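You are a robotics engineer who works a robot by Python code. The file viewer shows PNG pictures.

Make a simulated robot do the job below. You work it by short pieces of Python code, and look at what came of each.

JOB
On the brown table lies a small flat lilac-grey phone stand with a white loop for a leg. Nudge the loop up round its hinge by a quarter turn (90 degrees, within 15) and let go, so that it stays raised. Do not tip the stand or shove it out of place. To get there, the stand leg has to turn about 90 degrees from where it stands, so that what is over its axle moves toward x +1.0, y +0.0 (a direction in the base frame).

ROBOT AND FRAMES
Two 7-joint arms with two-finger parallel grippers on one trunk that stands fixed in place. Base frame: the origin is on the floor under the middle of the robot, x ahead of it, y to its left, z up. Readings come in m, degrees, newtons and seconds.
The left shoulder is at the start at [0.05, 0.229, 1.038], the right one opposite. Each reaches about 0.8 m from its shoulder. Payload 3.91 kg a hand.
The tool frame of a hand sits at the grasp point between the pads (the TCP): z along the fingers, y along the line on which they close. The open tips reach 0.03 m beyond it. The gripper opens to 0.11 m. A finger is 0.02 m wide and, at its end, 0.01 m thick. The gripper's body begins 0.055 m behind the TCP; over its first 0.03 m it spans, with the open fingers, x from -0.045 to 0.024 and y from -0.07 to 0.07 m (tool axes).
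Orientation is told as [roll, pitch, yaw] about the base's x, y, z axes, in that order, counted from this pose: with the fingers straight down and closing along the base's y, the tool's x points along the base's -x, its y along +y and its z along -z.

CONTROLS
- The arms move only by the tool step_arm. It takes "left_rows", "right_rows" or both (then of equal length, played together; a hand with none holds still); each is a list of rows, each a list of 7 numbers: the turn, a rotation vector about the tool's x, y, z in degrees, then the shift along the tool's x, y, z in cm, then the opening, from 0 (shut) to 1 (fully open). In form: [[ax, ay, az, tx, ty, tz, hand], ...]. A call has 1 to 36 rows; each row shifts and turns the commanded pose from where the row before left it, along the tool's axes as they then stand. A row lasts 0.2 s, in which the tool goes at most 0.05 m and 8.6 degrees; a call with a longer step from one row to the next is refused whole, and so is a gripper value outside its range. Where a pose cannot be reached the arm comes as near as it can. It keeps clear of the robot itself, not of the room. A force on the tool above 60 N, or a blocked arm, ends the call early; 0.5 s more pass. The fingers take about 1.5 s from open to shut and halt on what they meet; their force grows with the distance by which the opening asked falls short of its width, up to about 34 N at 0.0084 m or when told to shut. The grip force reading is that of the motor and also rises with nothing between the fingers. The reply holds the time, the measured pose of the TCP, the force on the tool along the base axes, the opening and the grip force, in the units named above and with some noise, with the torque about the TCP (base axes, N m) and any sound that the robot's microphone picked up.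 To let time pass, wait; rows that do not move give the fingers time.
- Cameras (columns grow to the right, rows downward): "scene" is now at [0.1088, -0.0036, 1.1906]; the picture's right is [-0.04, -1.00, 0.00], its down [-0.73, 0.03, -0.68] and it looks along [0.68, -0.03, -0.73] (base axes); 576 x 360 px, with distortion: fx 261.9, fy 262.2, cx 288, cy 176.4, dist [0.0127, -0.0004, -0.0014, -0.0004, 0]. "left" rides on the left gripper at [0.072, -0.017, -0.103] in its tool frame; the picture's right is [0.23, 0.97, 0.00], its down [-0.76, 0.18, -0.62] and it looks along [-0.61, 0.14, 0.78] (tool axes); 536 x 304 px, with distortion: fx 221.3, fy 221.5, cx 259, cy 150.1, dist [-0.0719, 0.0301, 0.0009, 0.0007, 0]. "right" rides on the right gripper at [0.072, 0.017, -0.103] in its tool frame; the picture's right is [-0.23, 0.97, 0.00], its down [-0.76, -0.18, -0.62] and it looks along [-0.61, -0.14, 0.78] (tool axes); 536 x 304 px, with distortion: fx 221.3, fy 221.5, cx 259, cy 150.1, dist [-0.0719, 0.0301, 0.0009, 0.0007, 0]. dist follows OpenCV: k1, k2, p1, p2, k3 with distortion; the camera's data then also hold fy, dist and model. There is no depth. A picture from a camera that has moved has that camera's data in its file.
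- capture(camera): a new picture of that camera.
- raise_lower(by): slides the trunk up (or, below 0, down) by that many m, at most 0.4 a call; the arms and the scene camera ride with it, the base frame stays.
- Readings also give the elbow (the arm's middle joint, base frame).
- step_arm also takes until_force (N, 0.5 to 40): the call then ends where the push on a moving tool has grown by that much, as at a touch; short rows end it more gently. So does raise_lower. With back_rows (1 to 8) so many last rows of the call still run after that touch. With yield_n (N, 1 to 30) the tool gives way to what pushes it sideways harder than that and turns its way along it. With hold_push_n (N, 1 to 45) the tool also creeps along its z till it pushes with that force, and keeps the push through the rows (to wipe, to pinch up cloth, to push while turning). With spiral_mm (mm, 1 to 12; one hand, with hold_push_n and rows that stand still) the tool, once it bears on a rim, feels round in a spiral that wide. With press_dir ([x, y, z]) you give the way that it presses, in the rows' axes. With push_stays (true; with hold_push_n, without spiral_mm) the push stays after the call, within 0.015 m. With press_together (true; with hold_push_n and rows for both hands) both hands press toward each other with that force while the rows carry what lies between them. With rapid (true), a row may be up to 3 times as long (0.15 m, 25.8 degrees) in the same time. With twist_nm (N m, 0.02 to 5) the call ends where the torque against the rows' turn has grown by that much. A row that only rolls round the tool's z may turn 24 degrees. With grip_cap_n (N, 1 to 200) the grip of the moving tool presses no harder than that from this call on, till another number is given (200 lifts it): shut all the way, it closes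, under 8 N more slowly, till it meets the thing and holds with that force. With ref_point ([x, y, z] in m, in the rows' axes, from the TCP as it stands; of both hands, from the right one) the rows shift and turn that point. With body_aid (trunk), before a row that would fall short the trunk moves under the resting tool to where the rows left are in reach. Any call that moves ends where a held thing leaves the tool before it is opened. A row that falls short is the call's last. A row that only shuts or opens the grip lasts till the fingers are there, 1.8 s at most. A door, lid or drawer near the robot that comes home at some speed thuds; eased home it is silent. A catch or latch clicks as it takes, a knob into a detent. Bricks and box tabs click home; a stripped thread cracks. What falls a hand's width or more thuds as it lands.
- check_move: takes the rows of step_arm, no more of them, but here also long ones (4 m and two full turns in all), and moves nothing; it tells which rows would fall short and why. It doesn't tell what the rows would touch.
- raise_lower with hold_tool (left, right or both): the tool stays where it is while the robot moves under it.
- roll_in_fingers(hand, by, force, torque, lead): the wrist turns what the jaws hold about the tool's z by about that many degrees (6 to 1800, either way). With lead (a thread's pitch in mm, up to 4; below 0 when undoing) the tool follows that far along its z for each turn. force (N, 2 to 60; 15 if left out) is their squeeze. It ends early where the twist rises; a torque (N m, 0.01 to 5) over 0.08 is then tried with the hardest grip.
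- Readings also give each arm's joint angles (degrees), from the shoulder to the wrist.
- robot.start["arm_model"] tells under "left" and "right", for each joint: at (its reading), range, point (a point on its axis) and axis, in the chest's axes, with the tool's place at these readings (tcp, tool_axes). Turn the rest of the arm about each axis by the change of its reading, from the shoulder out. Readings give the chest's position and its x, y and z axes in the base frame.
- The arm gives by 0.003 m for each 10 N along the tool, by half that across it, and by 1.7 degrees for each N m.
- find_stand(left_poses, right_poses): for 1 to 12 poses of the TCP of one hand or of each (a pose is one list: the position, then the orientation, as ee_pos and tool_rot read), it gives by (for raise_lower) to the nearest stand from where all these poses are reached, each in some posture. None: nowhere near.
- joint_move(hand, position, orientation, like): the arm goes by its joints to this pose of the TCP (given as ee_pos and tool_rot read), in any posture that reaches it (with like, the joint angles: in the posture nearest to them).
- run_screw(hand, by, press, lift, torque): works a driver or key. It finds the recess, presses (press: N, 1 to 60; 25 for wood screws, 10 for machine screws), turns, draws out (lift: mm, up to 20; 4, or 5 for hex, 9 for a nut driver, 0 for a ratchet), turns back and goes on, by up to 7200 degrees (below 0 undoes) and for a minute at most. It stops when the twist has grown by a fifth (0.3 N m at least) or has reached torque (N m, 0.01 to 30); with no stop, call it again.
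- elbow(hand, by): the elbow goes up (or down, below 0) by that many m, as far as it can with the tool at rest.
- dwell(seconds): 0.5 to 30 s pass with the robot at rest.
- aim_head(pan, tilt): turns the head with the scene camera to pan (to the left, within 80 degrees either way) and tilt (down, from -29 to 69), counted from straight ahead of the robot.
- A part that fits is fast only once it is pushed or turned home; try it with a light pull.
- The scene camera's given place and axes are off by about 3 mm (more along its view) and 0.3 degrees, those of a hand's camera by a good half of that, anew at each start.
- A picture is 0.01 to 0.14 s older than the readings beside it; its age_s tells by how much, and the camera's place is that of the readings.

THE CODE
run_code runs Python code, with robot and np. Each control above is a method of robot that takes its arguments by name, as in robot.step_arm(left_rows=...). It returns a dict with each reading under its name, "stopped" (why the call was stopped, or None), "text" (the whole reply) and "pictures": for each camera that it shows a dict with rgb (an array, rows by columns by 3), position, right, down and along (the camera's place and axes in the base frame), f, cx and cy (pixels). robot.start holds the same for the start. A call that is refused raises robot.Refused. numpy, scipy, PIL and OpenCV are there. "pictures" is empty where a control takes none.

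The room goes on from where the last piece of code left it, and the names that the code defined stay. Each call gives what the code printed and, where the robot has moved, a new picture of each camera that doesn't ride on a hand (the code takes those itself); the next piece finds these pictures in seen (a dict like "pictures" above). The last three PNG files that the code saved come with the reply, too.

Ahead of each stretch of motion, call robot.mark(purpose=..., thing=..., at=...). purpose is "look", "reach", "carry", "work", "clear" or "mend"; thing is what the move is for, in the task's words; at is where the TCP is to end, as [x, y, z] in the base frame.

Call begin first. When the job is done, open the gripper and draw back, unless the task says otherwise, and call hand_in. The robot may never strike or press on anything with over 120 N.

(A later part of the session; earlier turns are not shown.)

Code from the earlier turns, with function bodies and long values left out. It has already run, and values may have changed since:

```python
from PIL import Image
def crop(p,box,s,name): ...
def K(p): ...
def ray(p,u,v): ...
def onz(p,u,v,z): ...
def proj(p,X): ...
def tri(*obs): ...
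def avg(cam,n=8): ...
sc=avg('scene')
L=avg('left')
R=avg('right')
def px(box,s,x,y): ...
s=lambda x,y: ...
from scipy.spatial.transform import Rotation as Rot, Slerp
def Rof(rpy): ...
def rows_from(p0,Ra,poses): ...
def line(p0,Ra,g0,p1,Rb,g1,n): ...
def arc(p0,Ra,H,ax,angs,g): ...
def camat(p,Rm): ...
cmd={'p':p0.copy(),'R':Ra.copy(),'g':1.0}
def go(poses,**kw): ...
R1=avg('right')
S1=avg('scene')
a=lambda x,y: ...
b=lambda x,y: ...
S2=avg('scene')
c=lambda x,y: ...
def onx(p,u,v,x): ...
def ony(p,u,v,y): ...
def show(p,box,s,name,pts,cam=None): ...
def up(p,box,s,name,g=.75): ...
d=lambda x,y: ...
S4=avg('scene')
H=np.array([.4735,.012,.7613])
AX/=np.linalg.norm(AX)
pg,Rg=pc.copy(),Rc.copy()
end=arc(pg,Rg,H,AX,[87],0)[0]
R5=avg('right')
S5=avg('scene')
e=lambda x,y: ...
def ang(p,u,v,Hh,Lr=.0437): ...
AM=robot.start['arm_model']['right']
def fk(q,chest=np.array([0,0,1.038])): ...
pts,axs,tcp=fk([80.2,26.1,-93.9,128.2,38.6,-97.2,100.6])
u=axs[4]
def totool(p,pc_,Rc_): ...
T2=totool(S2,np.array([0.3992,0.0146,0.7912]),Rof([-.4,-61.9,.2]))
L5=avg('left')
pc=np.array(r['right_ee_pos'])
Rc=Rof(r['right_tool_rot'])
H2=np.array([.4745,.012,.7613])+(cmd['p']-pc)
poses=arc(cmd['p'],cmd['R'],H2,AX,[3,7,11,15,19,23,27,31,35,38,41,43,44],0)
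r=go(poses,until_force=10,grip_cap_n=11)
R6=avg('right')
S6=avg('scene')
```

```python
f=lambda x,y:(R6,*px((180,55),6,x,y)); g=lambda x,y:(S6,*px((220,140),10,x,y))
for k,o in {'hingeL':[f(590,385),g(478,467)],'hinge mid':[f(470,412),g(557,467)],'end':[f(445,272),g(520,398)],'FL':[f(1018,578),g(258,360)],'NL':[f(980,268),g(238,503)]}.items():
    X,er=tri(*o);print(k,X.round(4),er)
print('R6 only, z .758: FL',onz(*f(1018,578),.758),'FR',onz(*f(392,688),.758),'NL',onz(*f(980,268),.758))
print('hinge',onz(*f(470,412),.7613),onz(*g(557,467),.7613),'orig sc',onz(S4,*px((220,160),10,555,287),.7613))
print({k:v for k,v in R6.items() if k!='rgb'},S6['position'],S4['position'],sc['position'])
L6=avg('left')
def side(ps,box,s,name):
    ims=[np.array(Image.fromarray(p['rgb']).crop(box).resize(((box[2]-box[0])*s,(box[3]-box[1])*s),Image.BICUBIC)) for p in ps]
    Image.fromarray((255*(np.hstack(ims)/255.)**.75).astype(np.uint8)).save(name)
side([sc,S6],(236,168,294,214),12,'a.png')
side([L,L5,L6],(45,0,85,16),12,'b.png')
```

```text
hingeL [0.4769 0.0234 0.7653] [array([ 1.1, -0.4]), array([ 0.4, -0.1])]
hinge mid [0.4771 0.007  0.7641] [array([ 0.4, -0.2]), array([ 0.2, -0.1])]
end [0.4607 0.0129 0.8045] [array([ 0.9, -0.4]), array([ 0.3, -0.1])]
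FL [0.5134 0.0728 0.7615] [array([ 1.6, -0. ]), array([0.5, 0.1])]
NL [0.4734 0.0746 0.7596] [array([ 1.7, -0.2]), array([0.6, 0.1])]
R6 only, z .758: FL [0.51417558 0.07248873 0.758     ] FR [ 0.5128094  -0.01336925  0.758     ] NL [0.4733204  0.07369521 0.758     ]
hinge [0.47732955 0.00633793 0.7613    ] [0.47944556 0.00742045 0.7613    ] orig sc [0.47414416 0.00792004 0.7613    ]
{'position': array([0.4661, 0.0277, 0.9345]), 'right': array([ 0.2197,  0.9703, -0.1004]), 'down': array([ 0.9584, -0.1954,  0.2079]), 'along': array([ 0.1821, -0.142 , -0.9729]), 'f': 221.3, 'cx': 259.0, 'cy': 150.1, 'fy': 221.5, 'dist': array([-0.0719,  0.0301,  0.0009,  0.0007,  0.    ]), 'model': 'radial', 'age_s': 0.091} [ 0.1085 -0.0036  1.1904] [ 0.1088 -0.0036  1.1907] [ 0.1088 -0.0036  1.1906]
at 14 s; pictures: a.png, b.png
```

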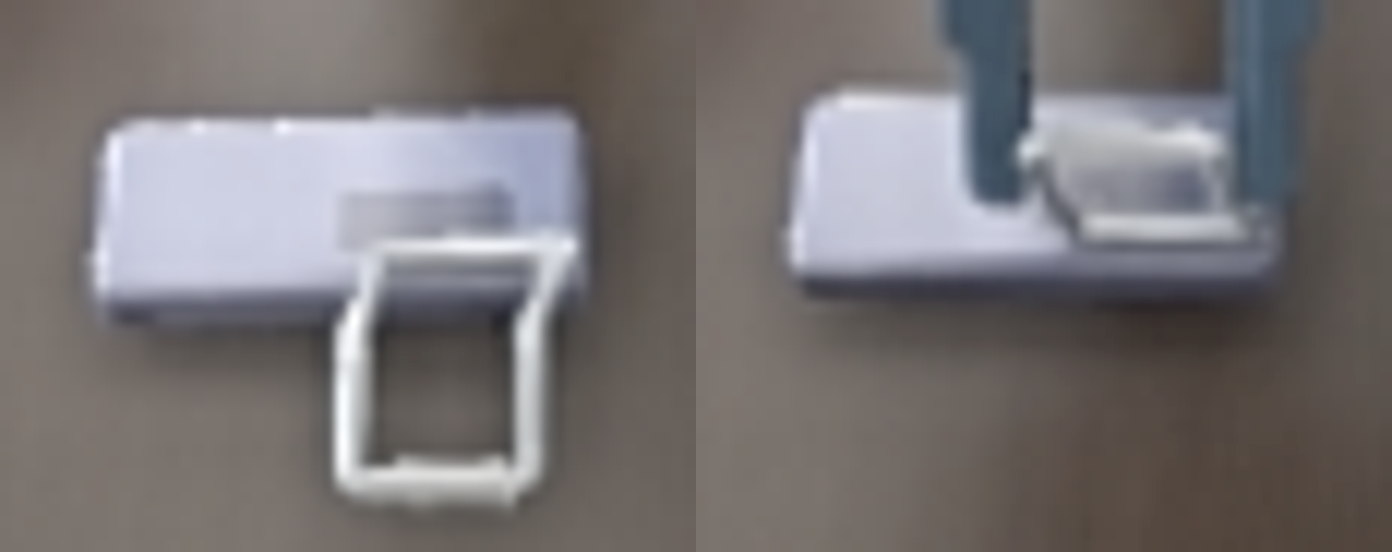

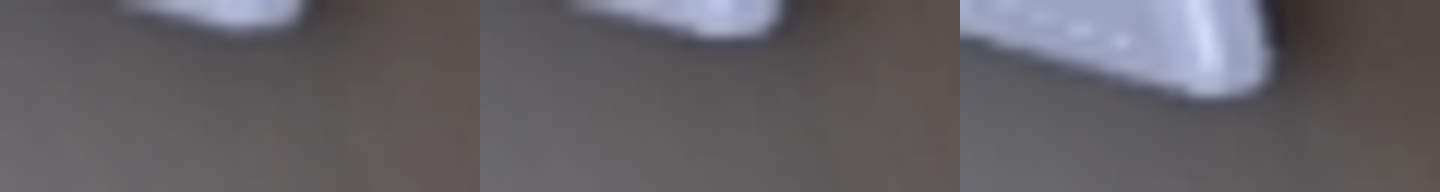

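```python
print('bottle axis from left cam',ony(L,30,116,-.004))
C=np.array([.651,-.005])
ring=lambda z,rad:[[C[0]+rad*np.cos(t),C[1]+rad*np.sin(t),z] for t in np.linspace(0,2*np.pi,16,endpoint=False)]
P_=ring(.965,.017)+ring(.945,.017)+ring(.85,.03)+ring(.77,.03)
show(R,(356,50,536,200),5,'a.png',P_)
show(sc,(240,40,320,155),7,'b.png',P_)
show(L,(0,60,120,180),6,'c.png',ring(.83,.03)+ring(.77,.03))
pts,axs,tcp=fk(r['right_joint angles']);print(pts[5],axs[5],tcp)
```

```text
bottle axis from left cam [ 0.66182405 -0.004       0.78120373]
[0.57111594 0.00938449 0.98070793] [ 0.69122137 -0.62606075 -0.36097951] [0.48463791 0.01144017 0.81154137]
at 14 s; pictures: a.png, b.png, c.png
```

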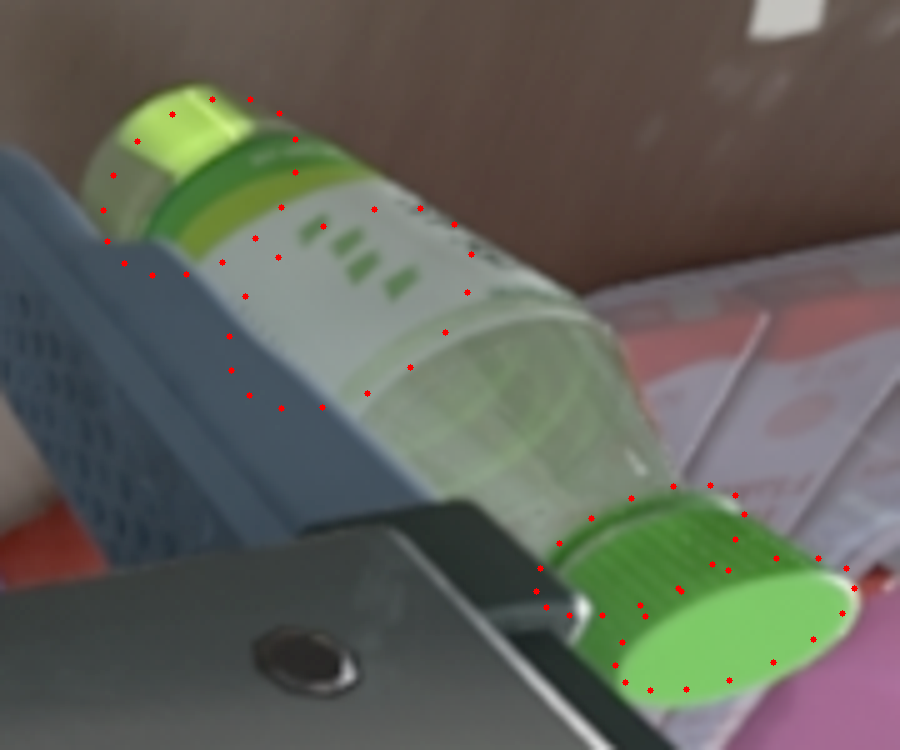

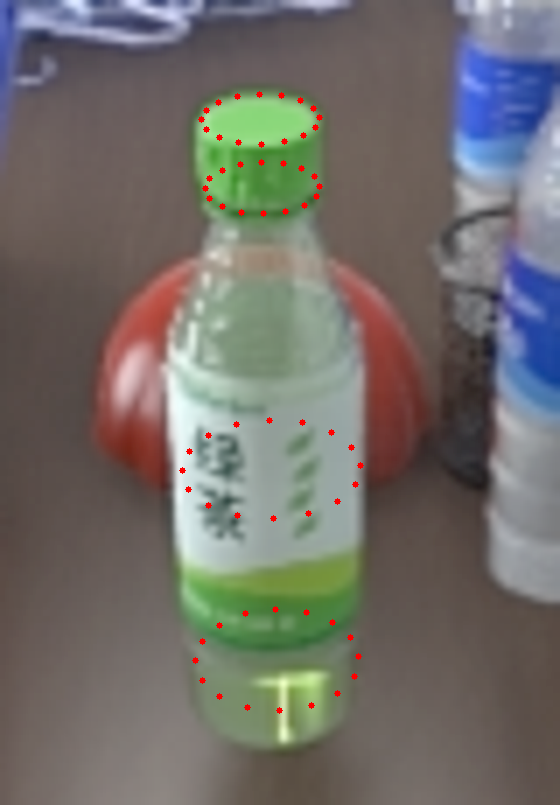

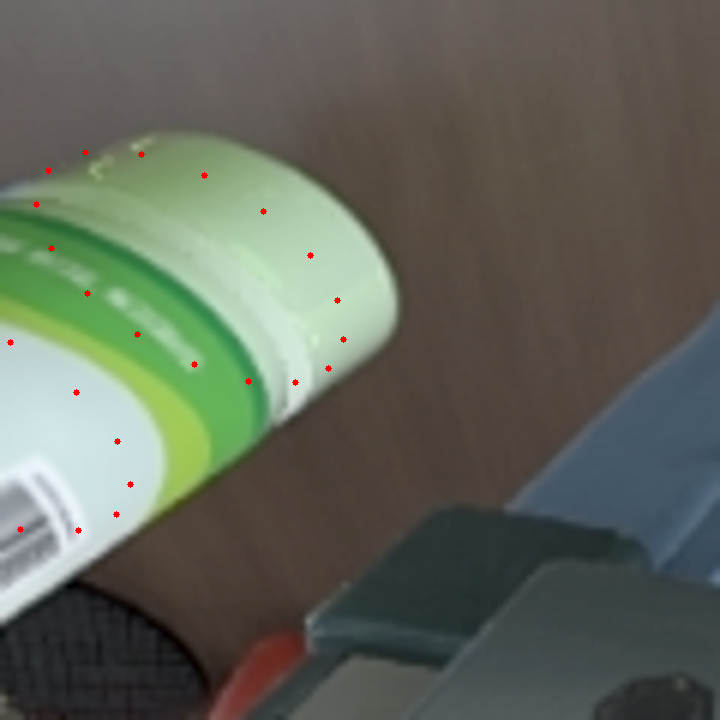

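```python
cmd['p']=np.array(r['right_ee_pos']);cmd['R']=Rof(r['right_tool_rot'])
H3=np.array([.477,.012,.764])
poses=[]
for t in (1/3,2/3,1):
    q,Rq,_=arc(cmd['p'],cmd['R'],H3,AX,[3.5*t],0)[0]
    poses.append((q+t*np.array([-.005,.0005,-.003]),Rq,0))
chk=robot.check_move(right_rows=rows_from(cmd['p'],cmd['R'],poses))['text'];print(chk)
if chk.startswith('every'):
    robot.mark(purpose='work',thing='white loop of the phone stand',at=poses[-1][0].round(4).tolist())
    r=go(poses,until_force=7)
R7=avg('right');S7=avg('scene');L7=avg('left')
up(R7,(180,55,370,175),6,'a.png')
up(S7,(220,140,320,215),10,'b.png')
side([L,L7],(0,0,120,180),5,'c.png')
```

```text
every row is in reach
None {'time': 15.1, 'right_ee_pos': [0.4841, 0.0124, 0.8089], 'right_tool_rot': [0.5, 30.5, -0.5], 'right_wrist_force': [0.7, -1.0, 4.4], 'right_ft_torque': [-0.1, 0.03, 0.02], 'right_finger_gap': 0.0337, 'right_gripper_force': 10.1, 'right_joint angles': [77.7, -4.5, -76.0, 41.2, 93.6, -111.2, 49.3], 'right_elbow': [0.35, -0.1833, 0.977], "right joints allow a turn about the tool's z of": [120.0, -220.0], 'chest position': [-0.0008, -0.0001, 1.0373]}
at 15 s; pictures: scene, a.png, b.png, c.png
```

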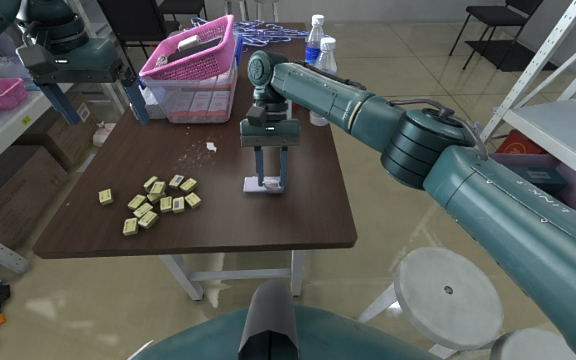

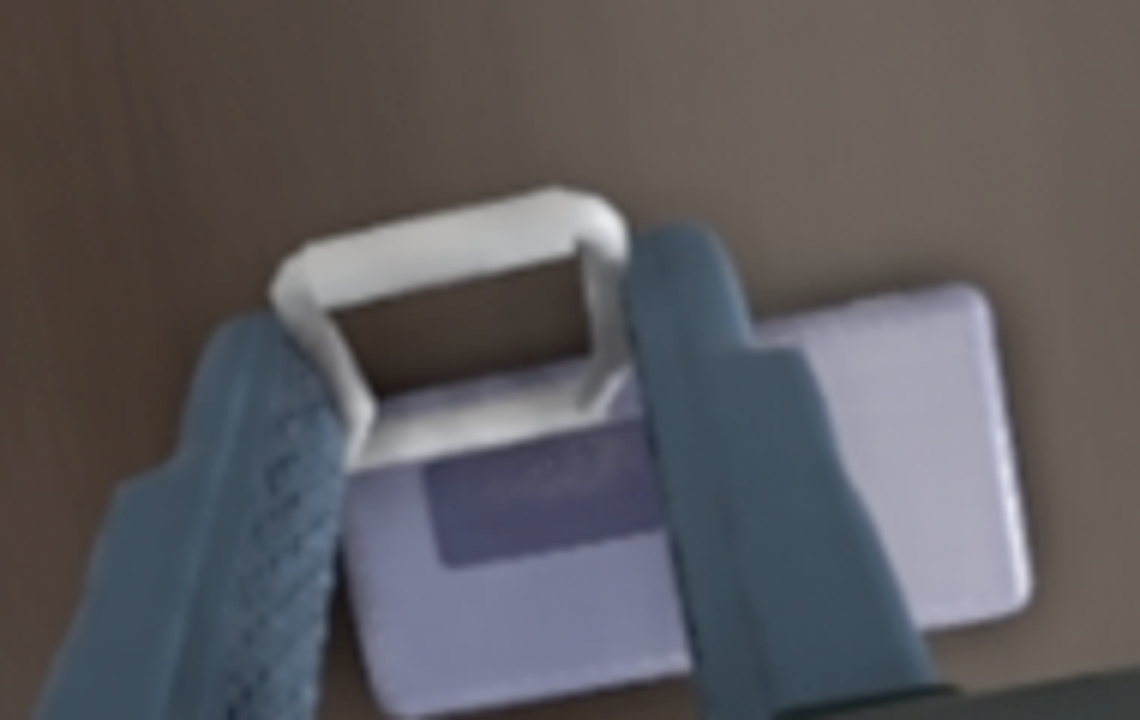

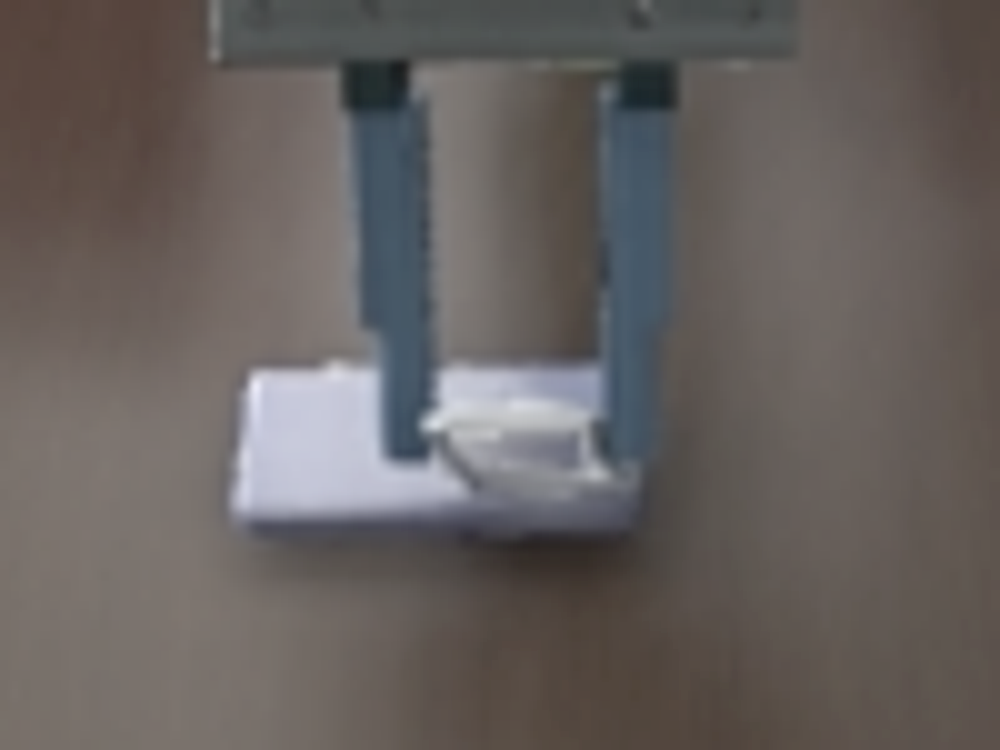

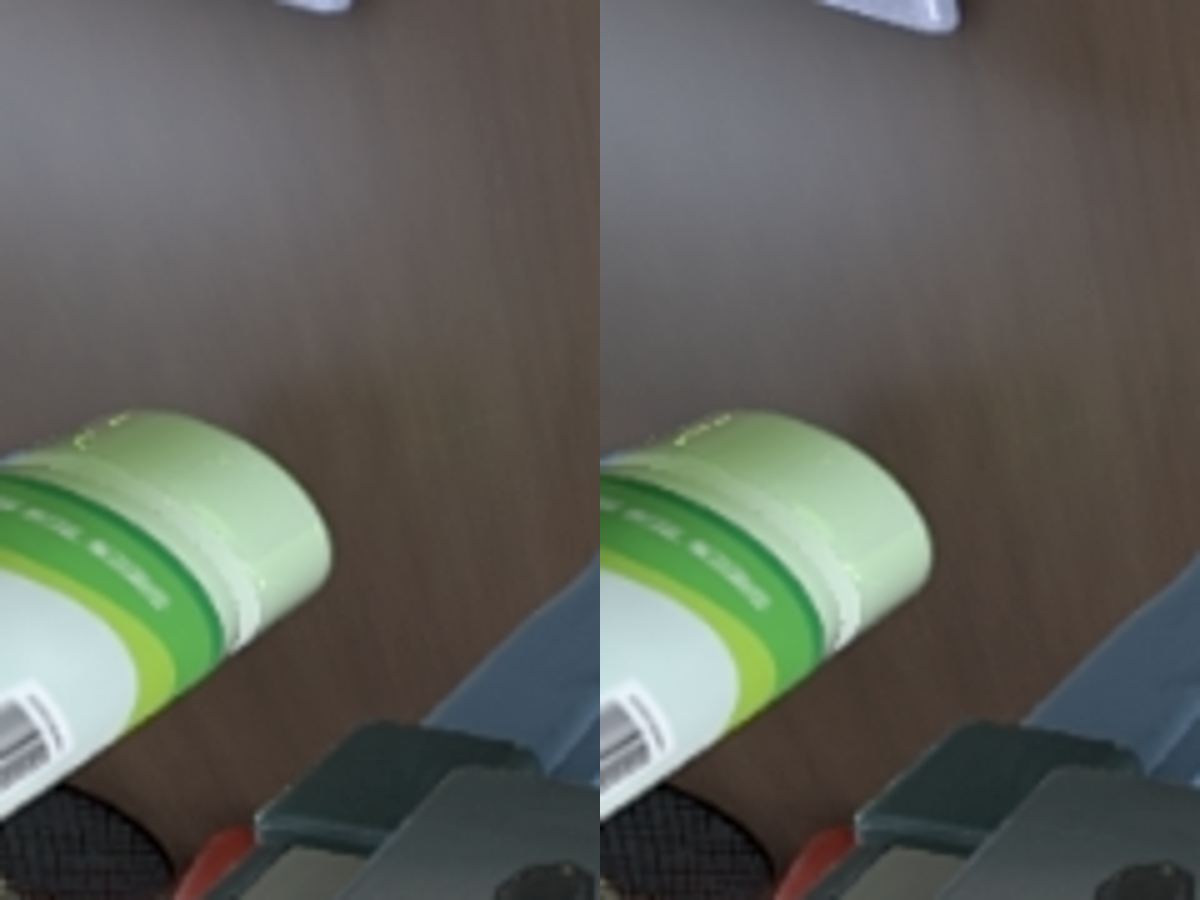

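```python
f=lambda x,y:(R7,*px((180,55),6,x,y)); g=lambda x,y:(S7,*px((220,140),10,x,y))
Hn=tri(f(472,435),g(553,480))[0];En=tri(f(445,248),g(515,415))[0]
print(Hn,En,np.degrees(np.arctan2(En[2]-Hn[2],Hn[0]-En[0])))
cmd['p']=np.array(r['right_ee_pos'])-[0,0,.001];cmd['R']=Rof(r['right_tool_rot'])
u=(En-Hn)*[1,0,1];u/=np.linalg.norm(u)
B=Hn+.029*u;B[1]=.0125
Rn=Rof([0,10,-.7]);pn=B-Rn@[0,0,.02];print(pn)
poses=[(cmd['p'],cmd['R'],.41)]+line(cmd['p'],cmd['R'],.41,pn,Rn,.41,4)
print(robot.check_move(right_rows=rows_from(cmd['p'],cmd['R'],poses))['text'])
robot.mark(purpose='mend',thing='white loop of the phone stand',at=pn.round(4).tolist())
r=go(poses)
R8=avg('right');S8=avg('scene')
up(R8,(180,55,370,175),6,'a.png')
up(S8,(220,140,320,215),10,'b.png')
```

```text
[0.47800953 0.00744375 0.75896374] [0.45877787 0.01371131 0.80164024] 65.7418519125242
[0.46956763 0.01245757 0.8050993 ]
every row is in reach
None {'time': 17.2, 'right_ee_pos': [0.4686, 0.0134, 0.8059], 'right_tool_rot': [-0.1, 10.2, -0.8], 'right_wrist_force': [-0.2, -0.9, 0.2], 'right_ft_torque': [-0.02, 0.02, 0.0], 'right_finger_gap': 0.0448, 'right_gripper_force': 0.1, 'right_joint angles': [76.2, 6.9, -77.9, 72.8, 83.0, -100.0, 65.6], 'right_elbow': [0.3521, -0.249, 0.9675], "right joints allow a turn about the tool's z of": [110.0, -230.0], 'chest position': [-0.0005, 0.0, 1.0373]}
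at 17 s; pictures: scene, a.png, b.png
```

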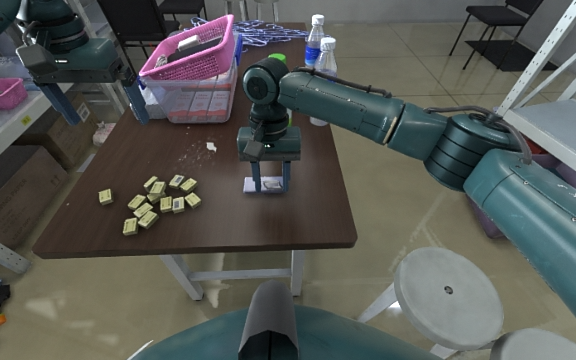

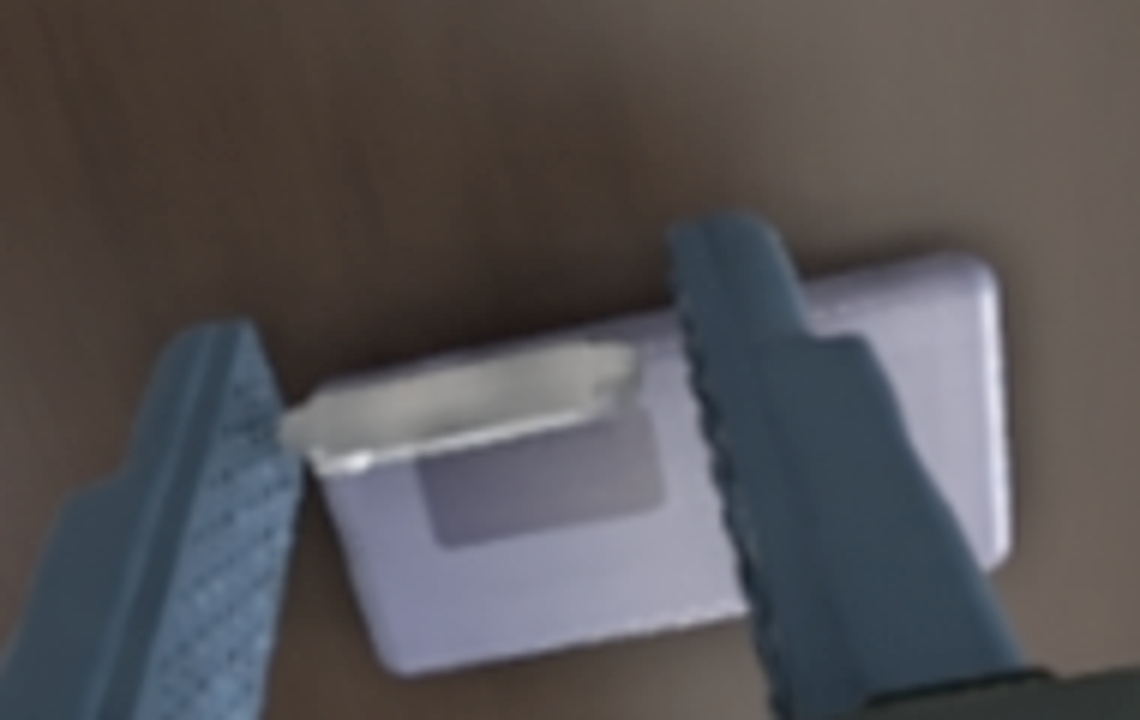

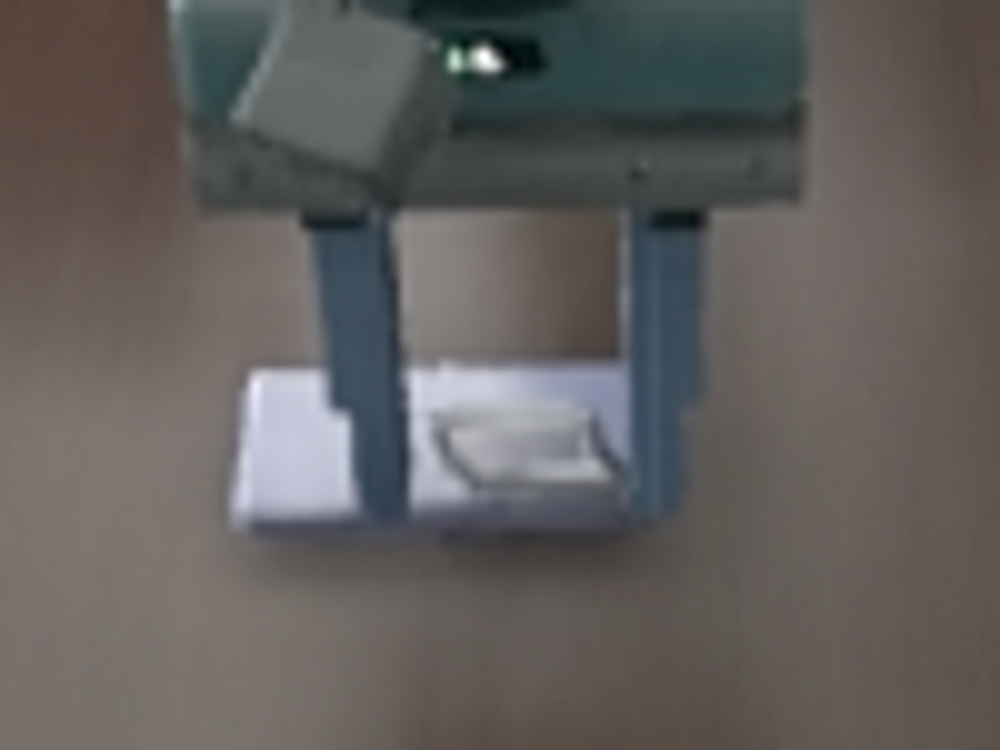

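```python
f=lambda x,y:(R8,*px((180,55),6,x,y))
print('FR',onz(*f(392,675),.758),'NL',onz(*f(990,262),.758),'hinge',onz(*f(470,425),.7613))
cmd['p']=np.array(r['right_ee_pos']);cmd['R']=Rof(r['right_tool_rot'])
H4=np.array([.4765,.012,.7613])
poses=arc(cmd['p'],cmd['R'],H4,[0,1,0],[2,5,8,10.5,12],0)
robot.mark(purpose='work',thing='white loop of the phone stand',at=poses[-1][0].round(4).tolist())
r=go([(cmd['p'],cmd['R'],0.0)],grip_cap_n=11)
assert .030<r['right_finger_gap']<.037
r=go(poses,until_force=8)
R9=avg('right');S9=avg('scene')
up(R9,(180,55,370,175),6,'a.png')
up(S9,(220,140,320,215),10,'b.png')
```

```text
FR [ 0.51138178 -0.01286592  0.758     ] NL [0.46971658 0.07304231 0.758     ] hinge [0.47541932 0.00752424 0.7613    ]
None {'time': 18.3, 'right_ee_pos': [0.4685, 0.0134, 0.8064], 'right_tool_rot': [-0.1, 10.1, -0.8], 'right_wrist_force': [-1.0, 0.0, 1.3], 'right_mean force': [-0.13, 0.02, 0.22], 'right_ft_torque': [-0.02, -0.03, -0.01], 'right_finger_gap': 0.0361, 'right_gripper_force': 9.7, 'right_joint angles': [76.3, 6.9, -77.9, 72.9, 82.9, -100.0, 65.7], 'right_elbow': [0.3521, -0.249, 0.9675], "right joints allow a turn about the tool's z of": [110.0, -230.0], 'chest position': [-0.0005, 0.0, 1.0373]}
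None {'time': 19.7, 'right_ee_pos': [0.478, 0.0128, 0.8059], 'right_tool_rot': [-0.4, 22.2, -0.8], 'right_wrist_force': [-1.1, 0.2, 3.1], 'right_ft_torque': [-0.06, 0.05, -0.02], 'right_finger_gap': 0.0362, 'right_gripper_force': 8.2, 'right_joint angles': [76.5, 1.0, -76.0, 56.1, 89.4, -106.6, 56.8], 'right_elbow': [0.3522, -0.2134, 0.971], "right joints allow a turn about the tool's z of": [110.0, -220.0], 'chest position': [-0.0007, 0.0, 1.0373]}
at 20 s; pictures: scene, a.png, b.png
```

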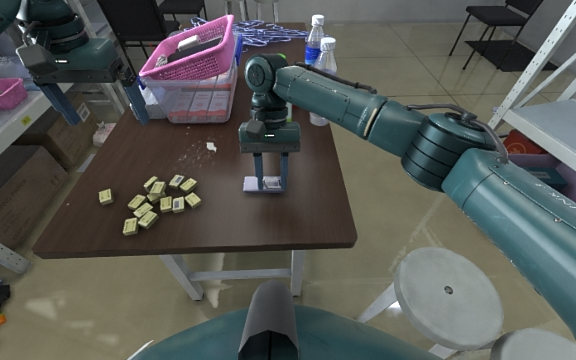

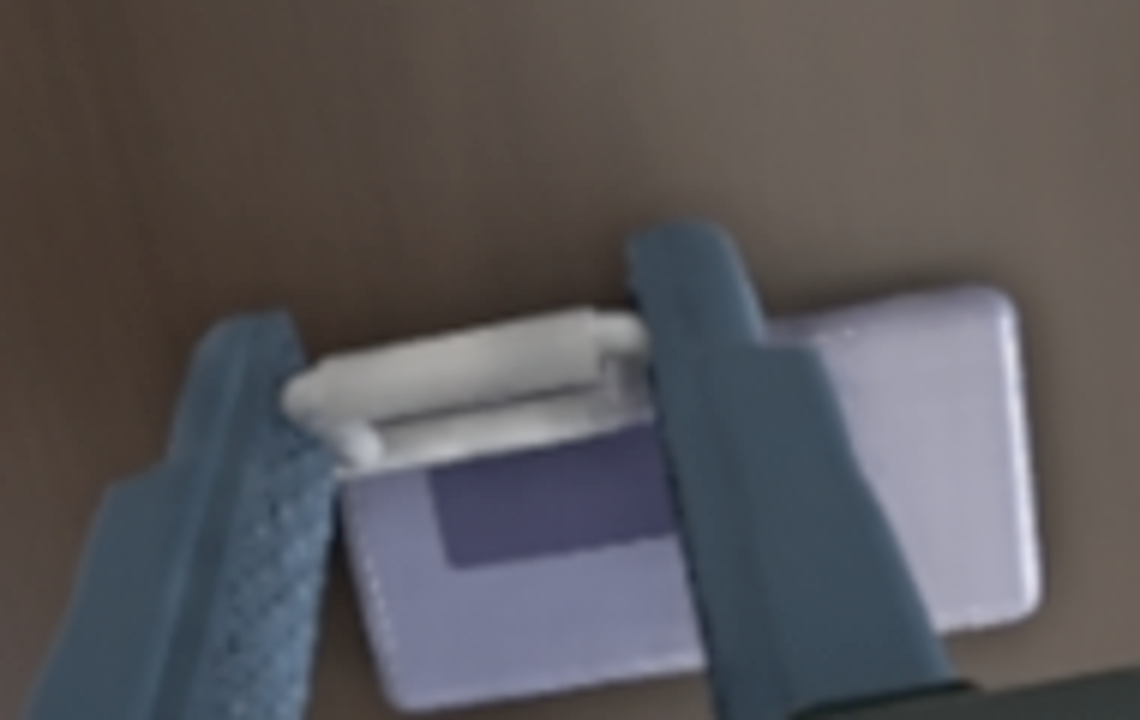

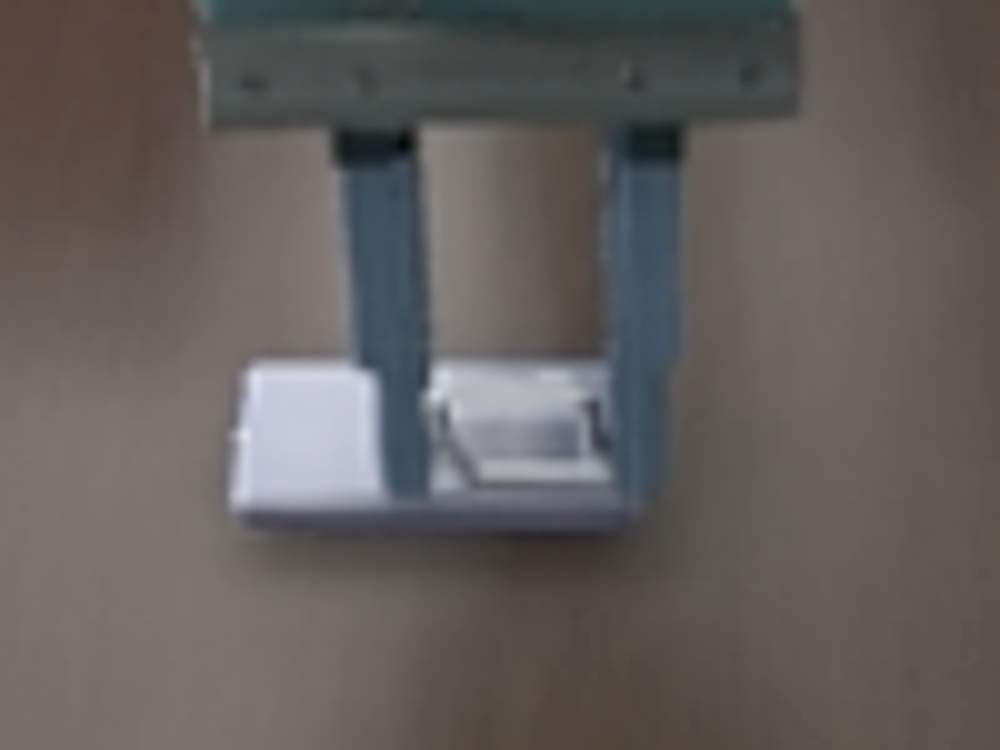

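```python
f=lambda x,y:(R9,*px((180,55),6,x,y)); g=lambda x,y:(S9,*px((220,140),10,x,y))
Hn,e1=tri(f(475,435),g(553,473));En,e2=tri(f(462,365),g(518,395))
print(Hn,En,e1,e2,np.degrees(np.arctan2(En[2]-Hn[2],Hn[0]-En[0])))
Hh=onz(*f(475,435),.7613);print(Hh,ang(*f(462,365),Hh))
print('FR',onz(*f(398,710),.758),'FL',onz(*f(1036,612),.758),'NL',onz(*f(1008,293),.758))
f7=lambda x,y:(R7,*px((180,55),6,x,y));f8=lambda x,y:(R8,*px((180,55),6,x,y));f6=lambda x,y:(R6,*px((180,55),6,x,y))
print('R6',ang(*f6(445,272),onz(*f6(470,412),.7613)),'R7',ang(*f7(445,248),onz(*f7(472,435),.7613)),'R8',ang(*f8(455,398),onz(*f8(470,425),.7613)))
rs=[robot.capture(camera='right') for i in range(20)]
print(rs[0].keys())
if 'right_wrist_force' in rs[0]:
    print(np.mean([q['right_wrist_force'] for q in rs],0),np.std([q['right_wrist_force'] for q in rs],0),np.mean([q['right_ft_torque'] for q in rs],0))
L9=avg('left')
side([L,L6,L7,L9],(45,0,85,16),8,'b.png')
side([sc,S8,S9],(236,168,294,214),8,'a.png')
```

```text
[0.47743897 0.00780404 0.76180707] [0.46382382 0.0134679  0.80192434] [array([ 0.6, -0.3]), array([ 0.2, -0.1])] [array([ 0.8, -0.4]), array([ 0.3, -0.1])] 71.253618197629
[0.47765242 0.0072415  0.7613    ] (np.float64(71.6), np.float64(0.4457484649080067))
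FR [ 0.5136289 -0.0123311  0.758    ] FL [0.51604183 0.07371188 0.758     ] NL [0.47432513 0.07495263 0.758     ]
R6 (np.float64(67.7), np.float64(1.3920113298683876)) R7 (np.float64(63.7), np.float64(0.09079931330550145)) R8 (np.float64(65.2), np.float64(0.7009628738605275))
dict_keys(['stopped', 'text', 'taken', 'pictures'])
at 20 s; pictures: b.png, a.png
```

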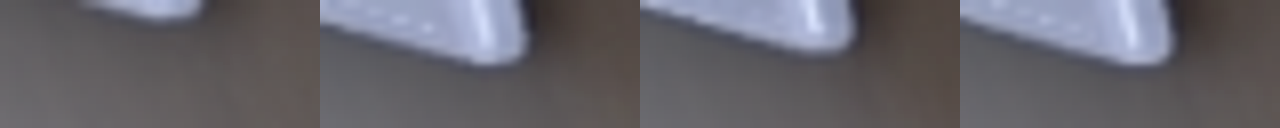

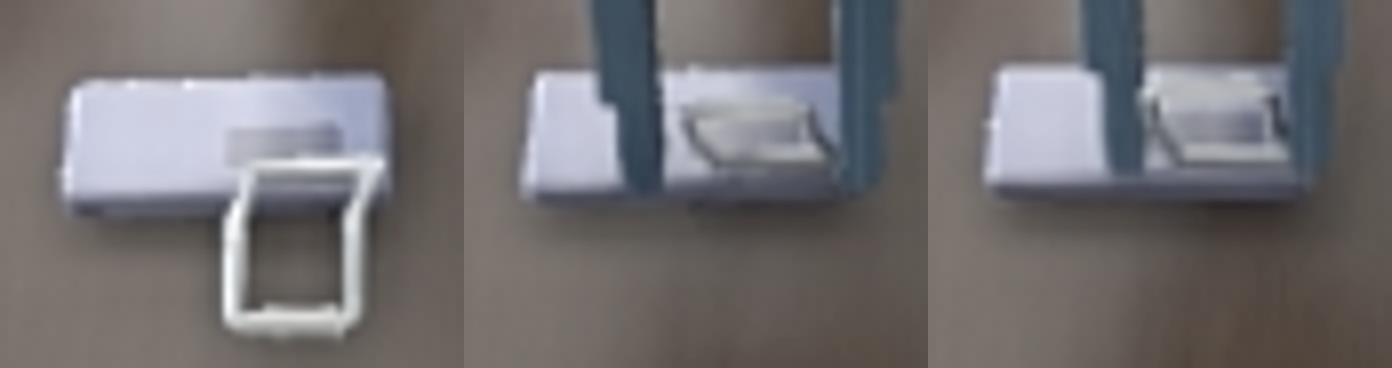

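```python
cmd['p']=np.array(r['right_ee_pos']);cmd['R']=Rof(r['right_tool_rot'])
poses=arc(cmd['p'],cmd['R'],np.array([.4776,.012,.7613]),[0,1,0],[2,4.5,6],0)
robot.mark(purpose='work',thing='white loop of the phone stand',at=poses[-1][0].round(4).tolist())
r=go(poses,until_force=6)
R10=avg('right');S10=avg('scene')
up(R10,(180,55,370,185),6,'a.png')
up(S10,(220,140,320,215),10,'b.png')
```

```text
None {'time': 20.6, 'right_ee_pos': [0.4835, 0.0111, 0.8064], 'right_tool_rot': [-0.7, 28.2, -1.0], 'right_wrist_force': [-1.5, 0.0, 0.2], 'right_ft_torque': [-0.03, 0.0, 0.0], 'right_finger_gap': 0.0361, 'right_gripper_force': 9.6, 'right_joint angles': [77.1, -3.2, -75.6, 45.0, 91.3, -110.2, 51.2], 'right_elbow': [0.3529, -0.1907, 0.9728], "right joints allow a turn about the tool's z of": [120.0, -220.0], 'chest position': [-0.0005, 0.0002, 1.0373]}
at 21 s; pictures: scene, a.png, b.png
```

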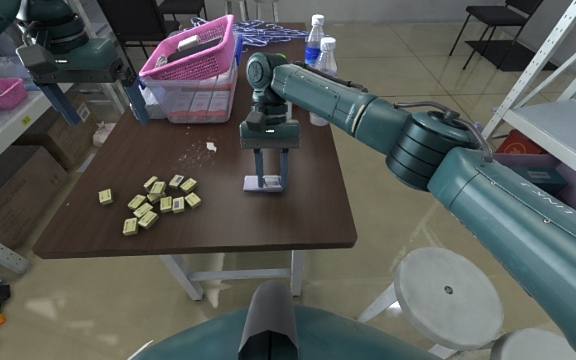

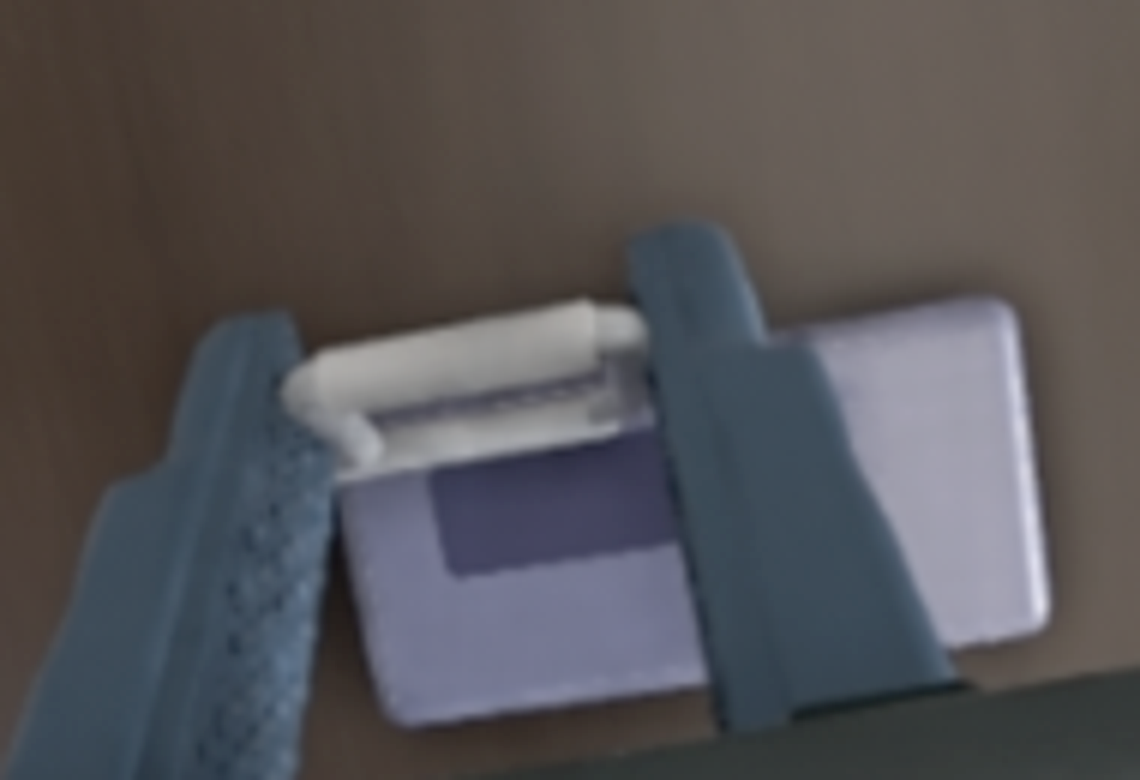

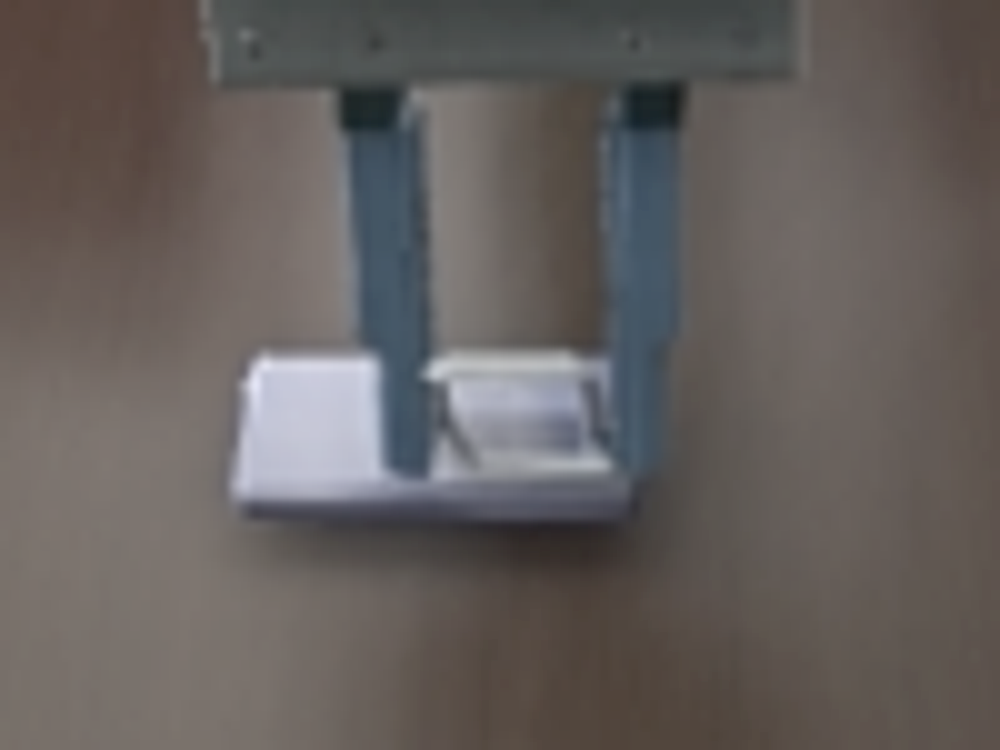

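```python
cmd['p']=np.array(r['right_ee_pos']);cmd['R']=Rof(r['right_tool_rot'])
p1=np.array([.478,.010,.858]);Ra1=Rof([0,13,-.5]);p2=np.array([.455,-.06,.905]);Ra2=Rof([0,0,0])
poses=[(cmd['p'],cmd['R'],.5)]+line(cmd['p'],cmd['R'],.5,p1,Ra1,.75,4)+line(p1,Ra1,.75,p2,Ra2,1,4)
chk=robot.check_move(right_rows=rows_from(cmd['p'],cmd['R'],poses))['text'];print(chk)
if chk.startswith('every'):
    robot.mark(purpose='clear',thing='white loop of the phone stand',at=p2.tolist())
    r=go(poses)
R11=avg('right');S11=avg('scene')
up(R11,(260,20,420,150),7,'a.png')
up(S11,(220,140,320,215),10,'b.png')
side([sc,S11],(80,0,370,260),2,'c.png')
```

```text
every row is in reach
None {'time': 23.3, 'right_ee_pos': [0.4538, -0.0613, 0.9029], 'right_tool_rot': [0.4, -0.4, -0.3], 'right_wrist_force': [0.6, 0.5, 0.0], 'right_ft_torque': [0.01, 0.02, 0.0], 'right_finger_gap': 0.1098, 'right_gripper_force': 0.0, 'right_joint angles': [86.8, 23.4, -76.0, 95.7, 88.0, -102.4, 71.9], 'right_elbow': [0.3402, -0.3342, 1.0256], "right joints allow a turn about the tool's z of": [100.0, -240.0], 'chest position': [0.0002, -0.0004, 1.0378]}
at 23 s; pictures: scene, a.png, b.png, c.png
```

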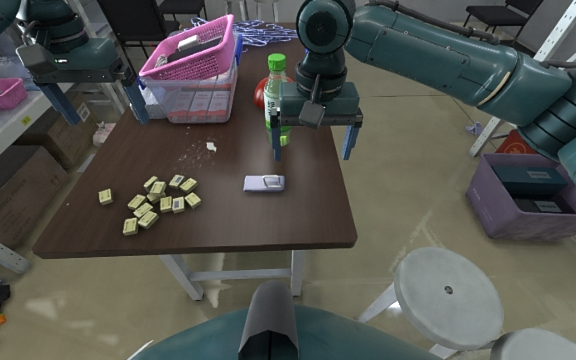

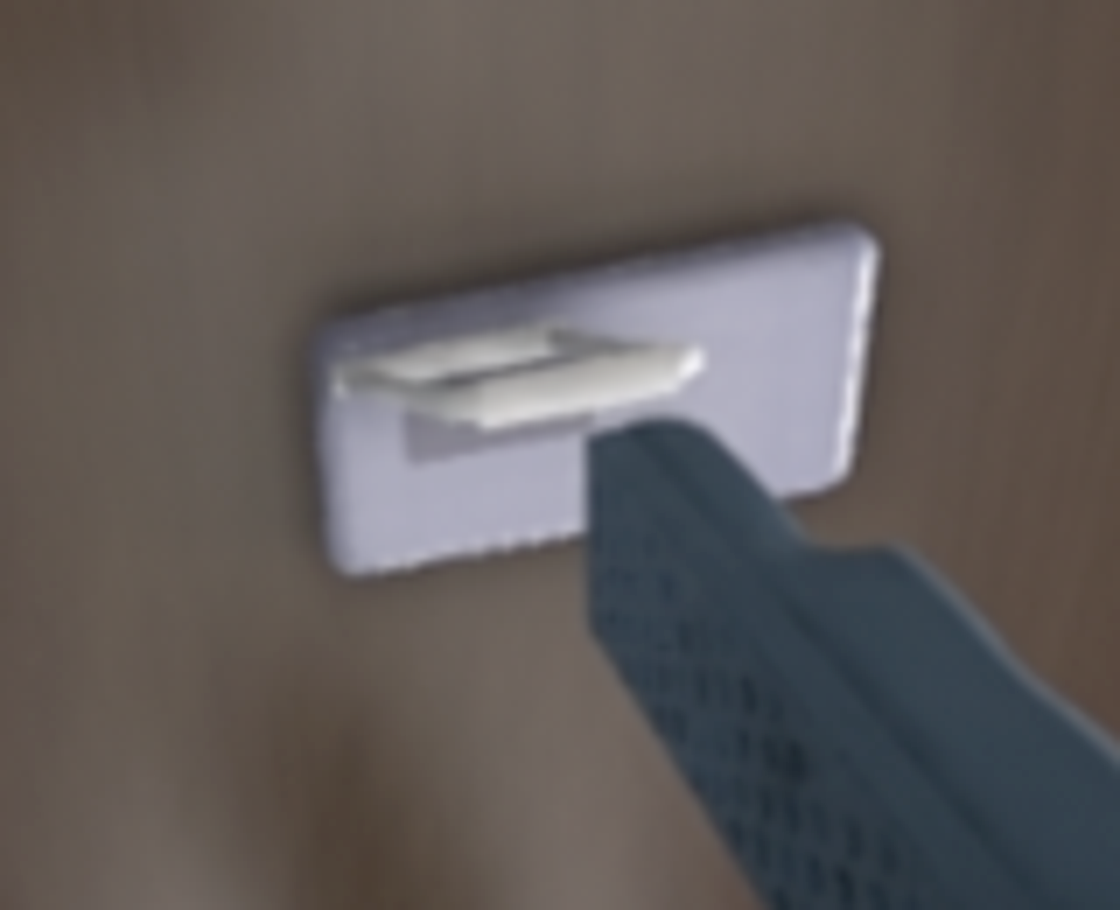

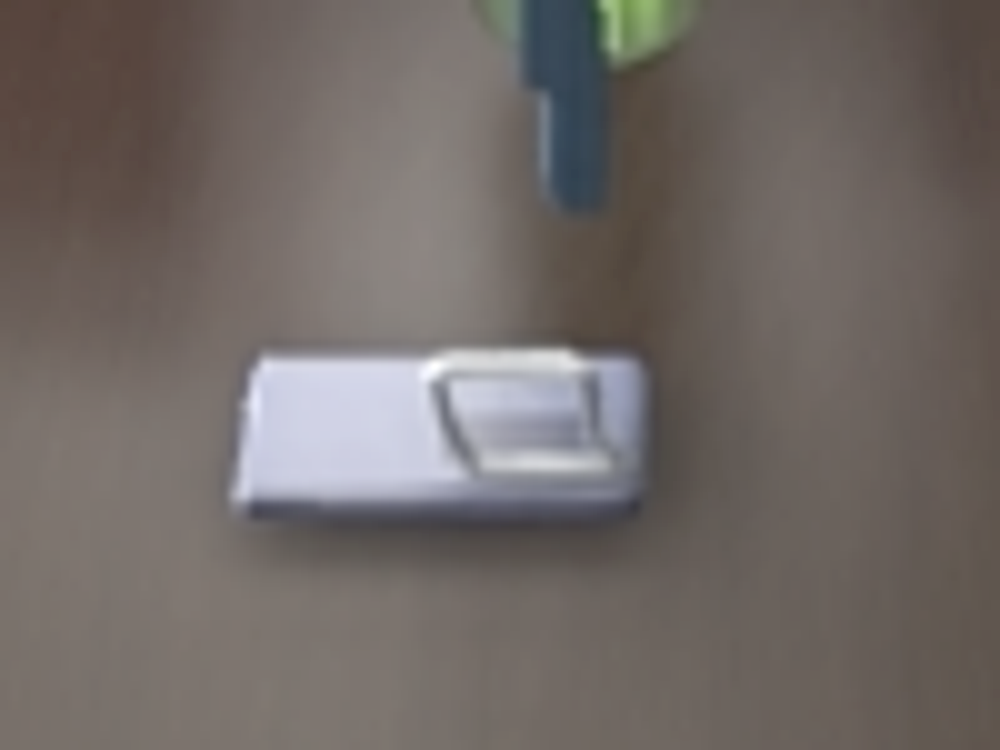

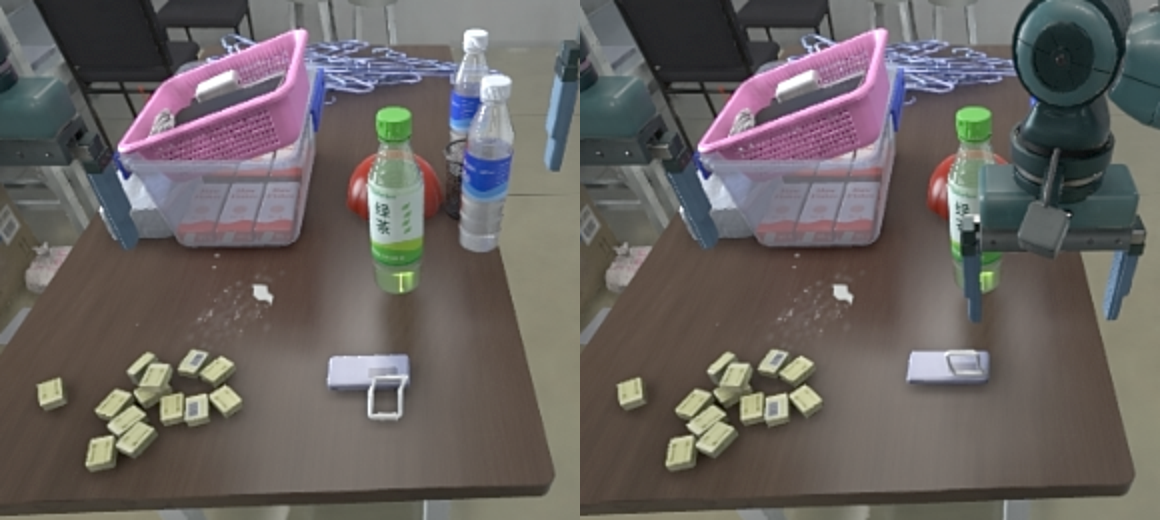

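```python
f=lambda x,y:(R11,*px((260,20),7,x,y)); g=lambda x,y:(S11,*px((220,140),10,x,y))
Hn,e1=tri(f(452,358),g(553,463));En,e2=tri(f(572,385),g(512,364))
an=np.degrees(np.arctan2(En[2]-Hn[2],Hn[0]-En[0]))
print(Hn,En,e1,e2,'elevation',an,'turned',an+13.5,'hinge shift',Hn-[.4735,.0075,.7613])
```

```text
[0.47693046 0.00737465 0.76468783] [0.46787773 0.01398251 0.80542065] [array([0.8, 0.2]), array([0.4, 0.2])] [array([1.3, 0.5]), array([0.5, 0.3])] elevation 77.46986227100227 turned 90.96986227100227 hinge shift [ 0.00343046 -0.00012535  0.00338783]
at 23 s; pictures: none, as the robot has not moved
```

Request:
hand_in()

```text
Handed in.
```

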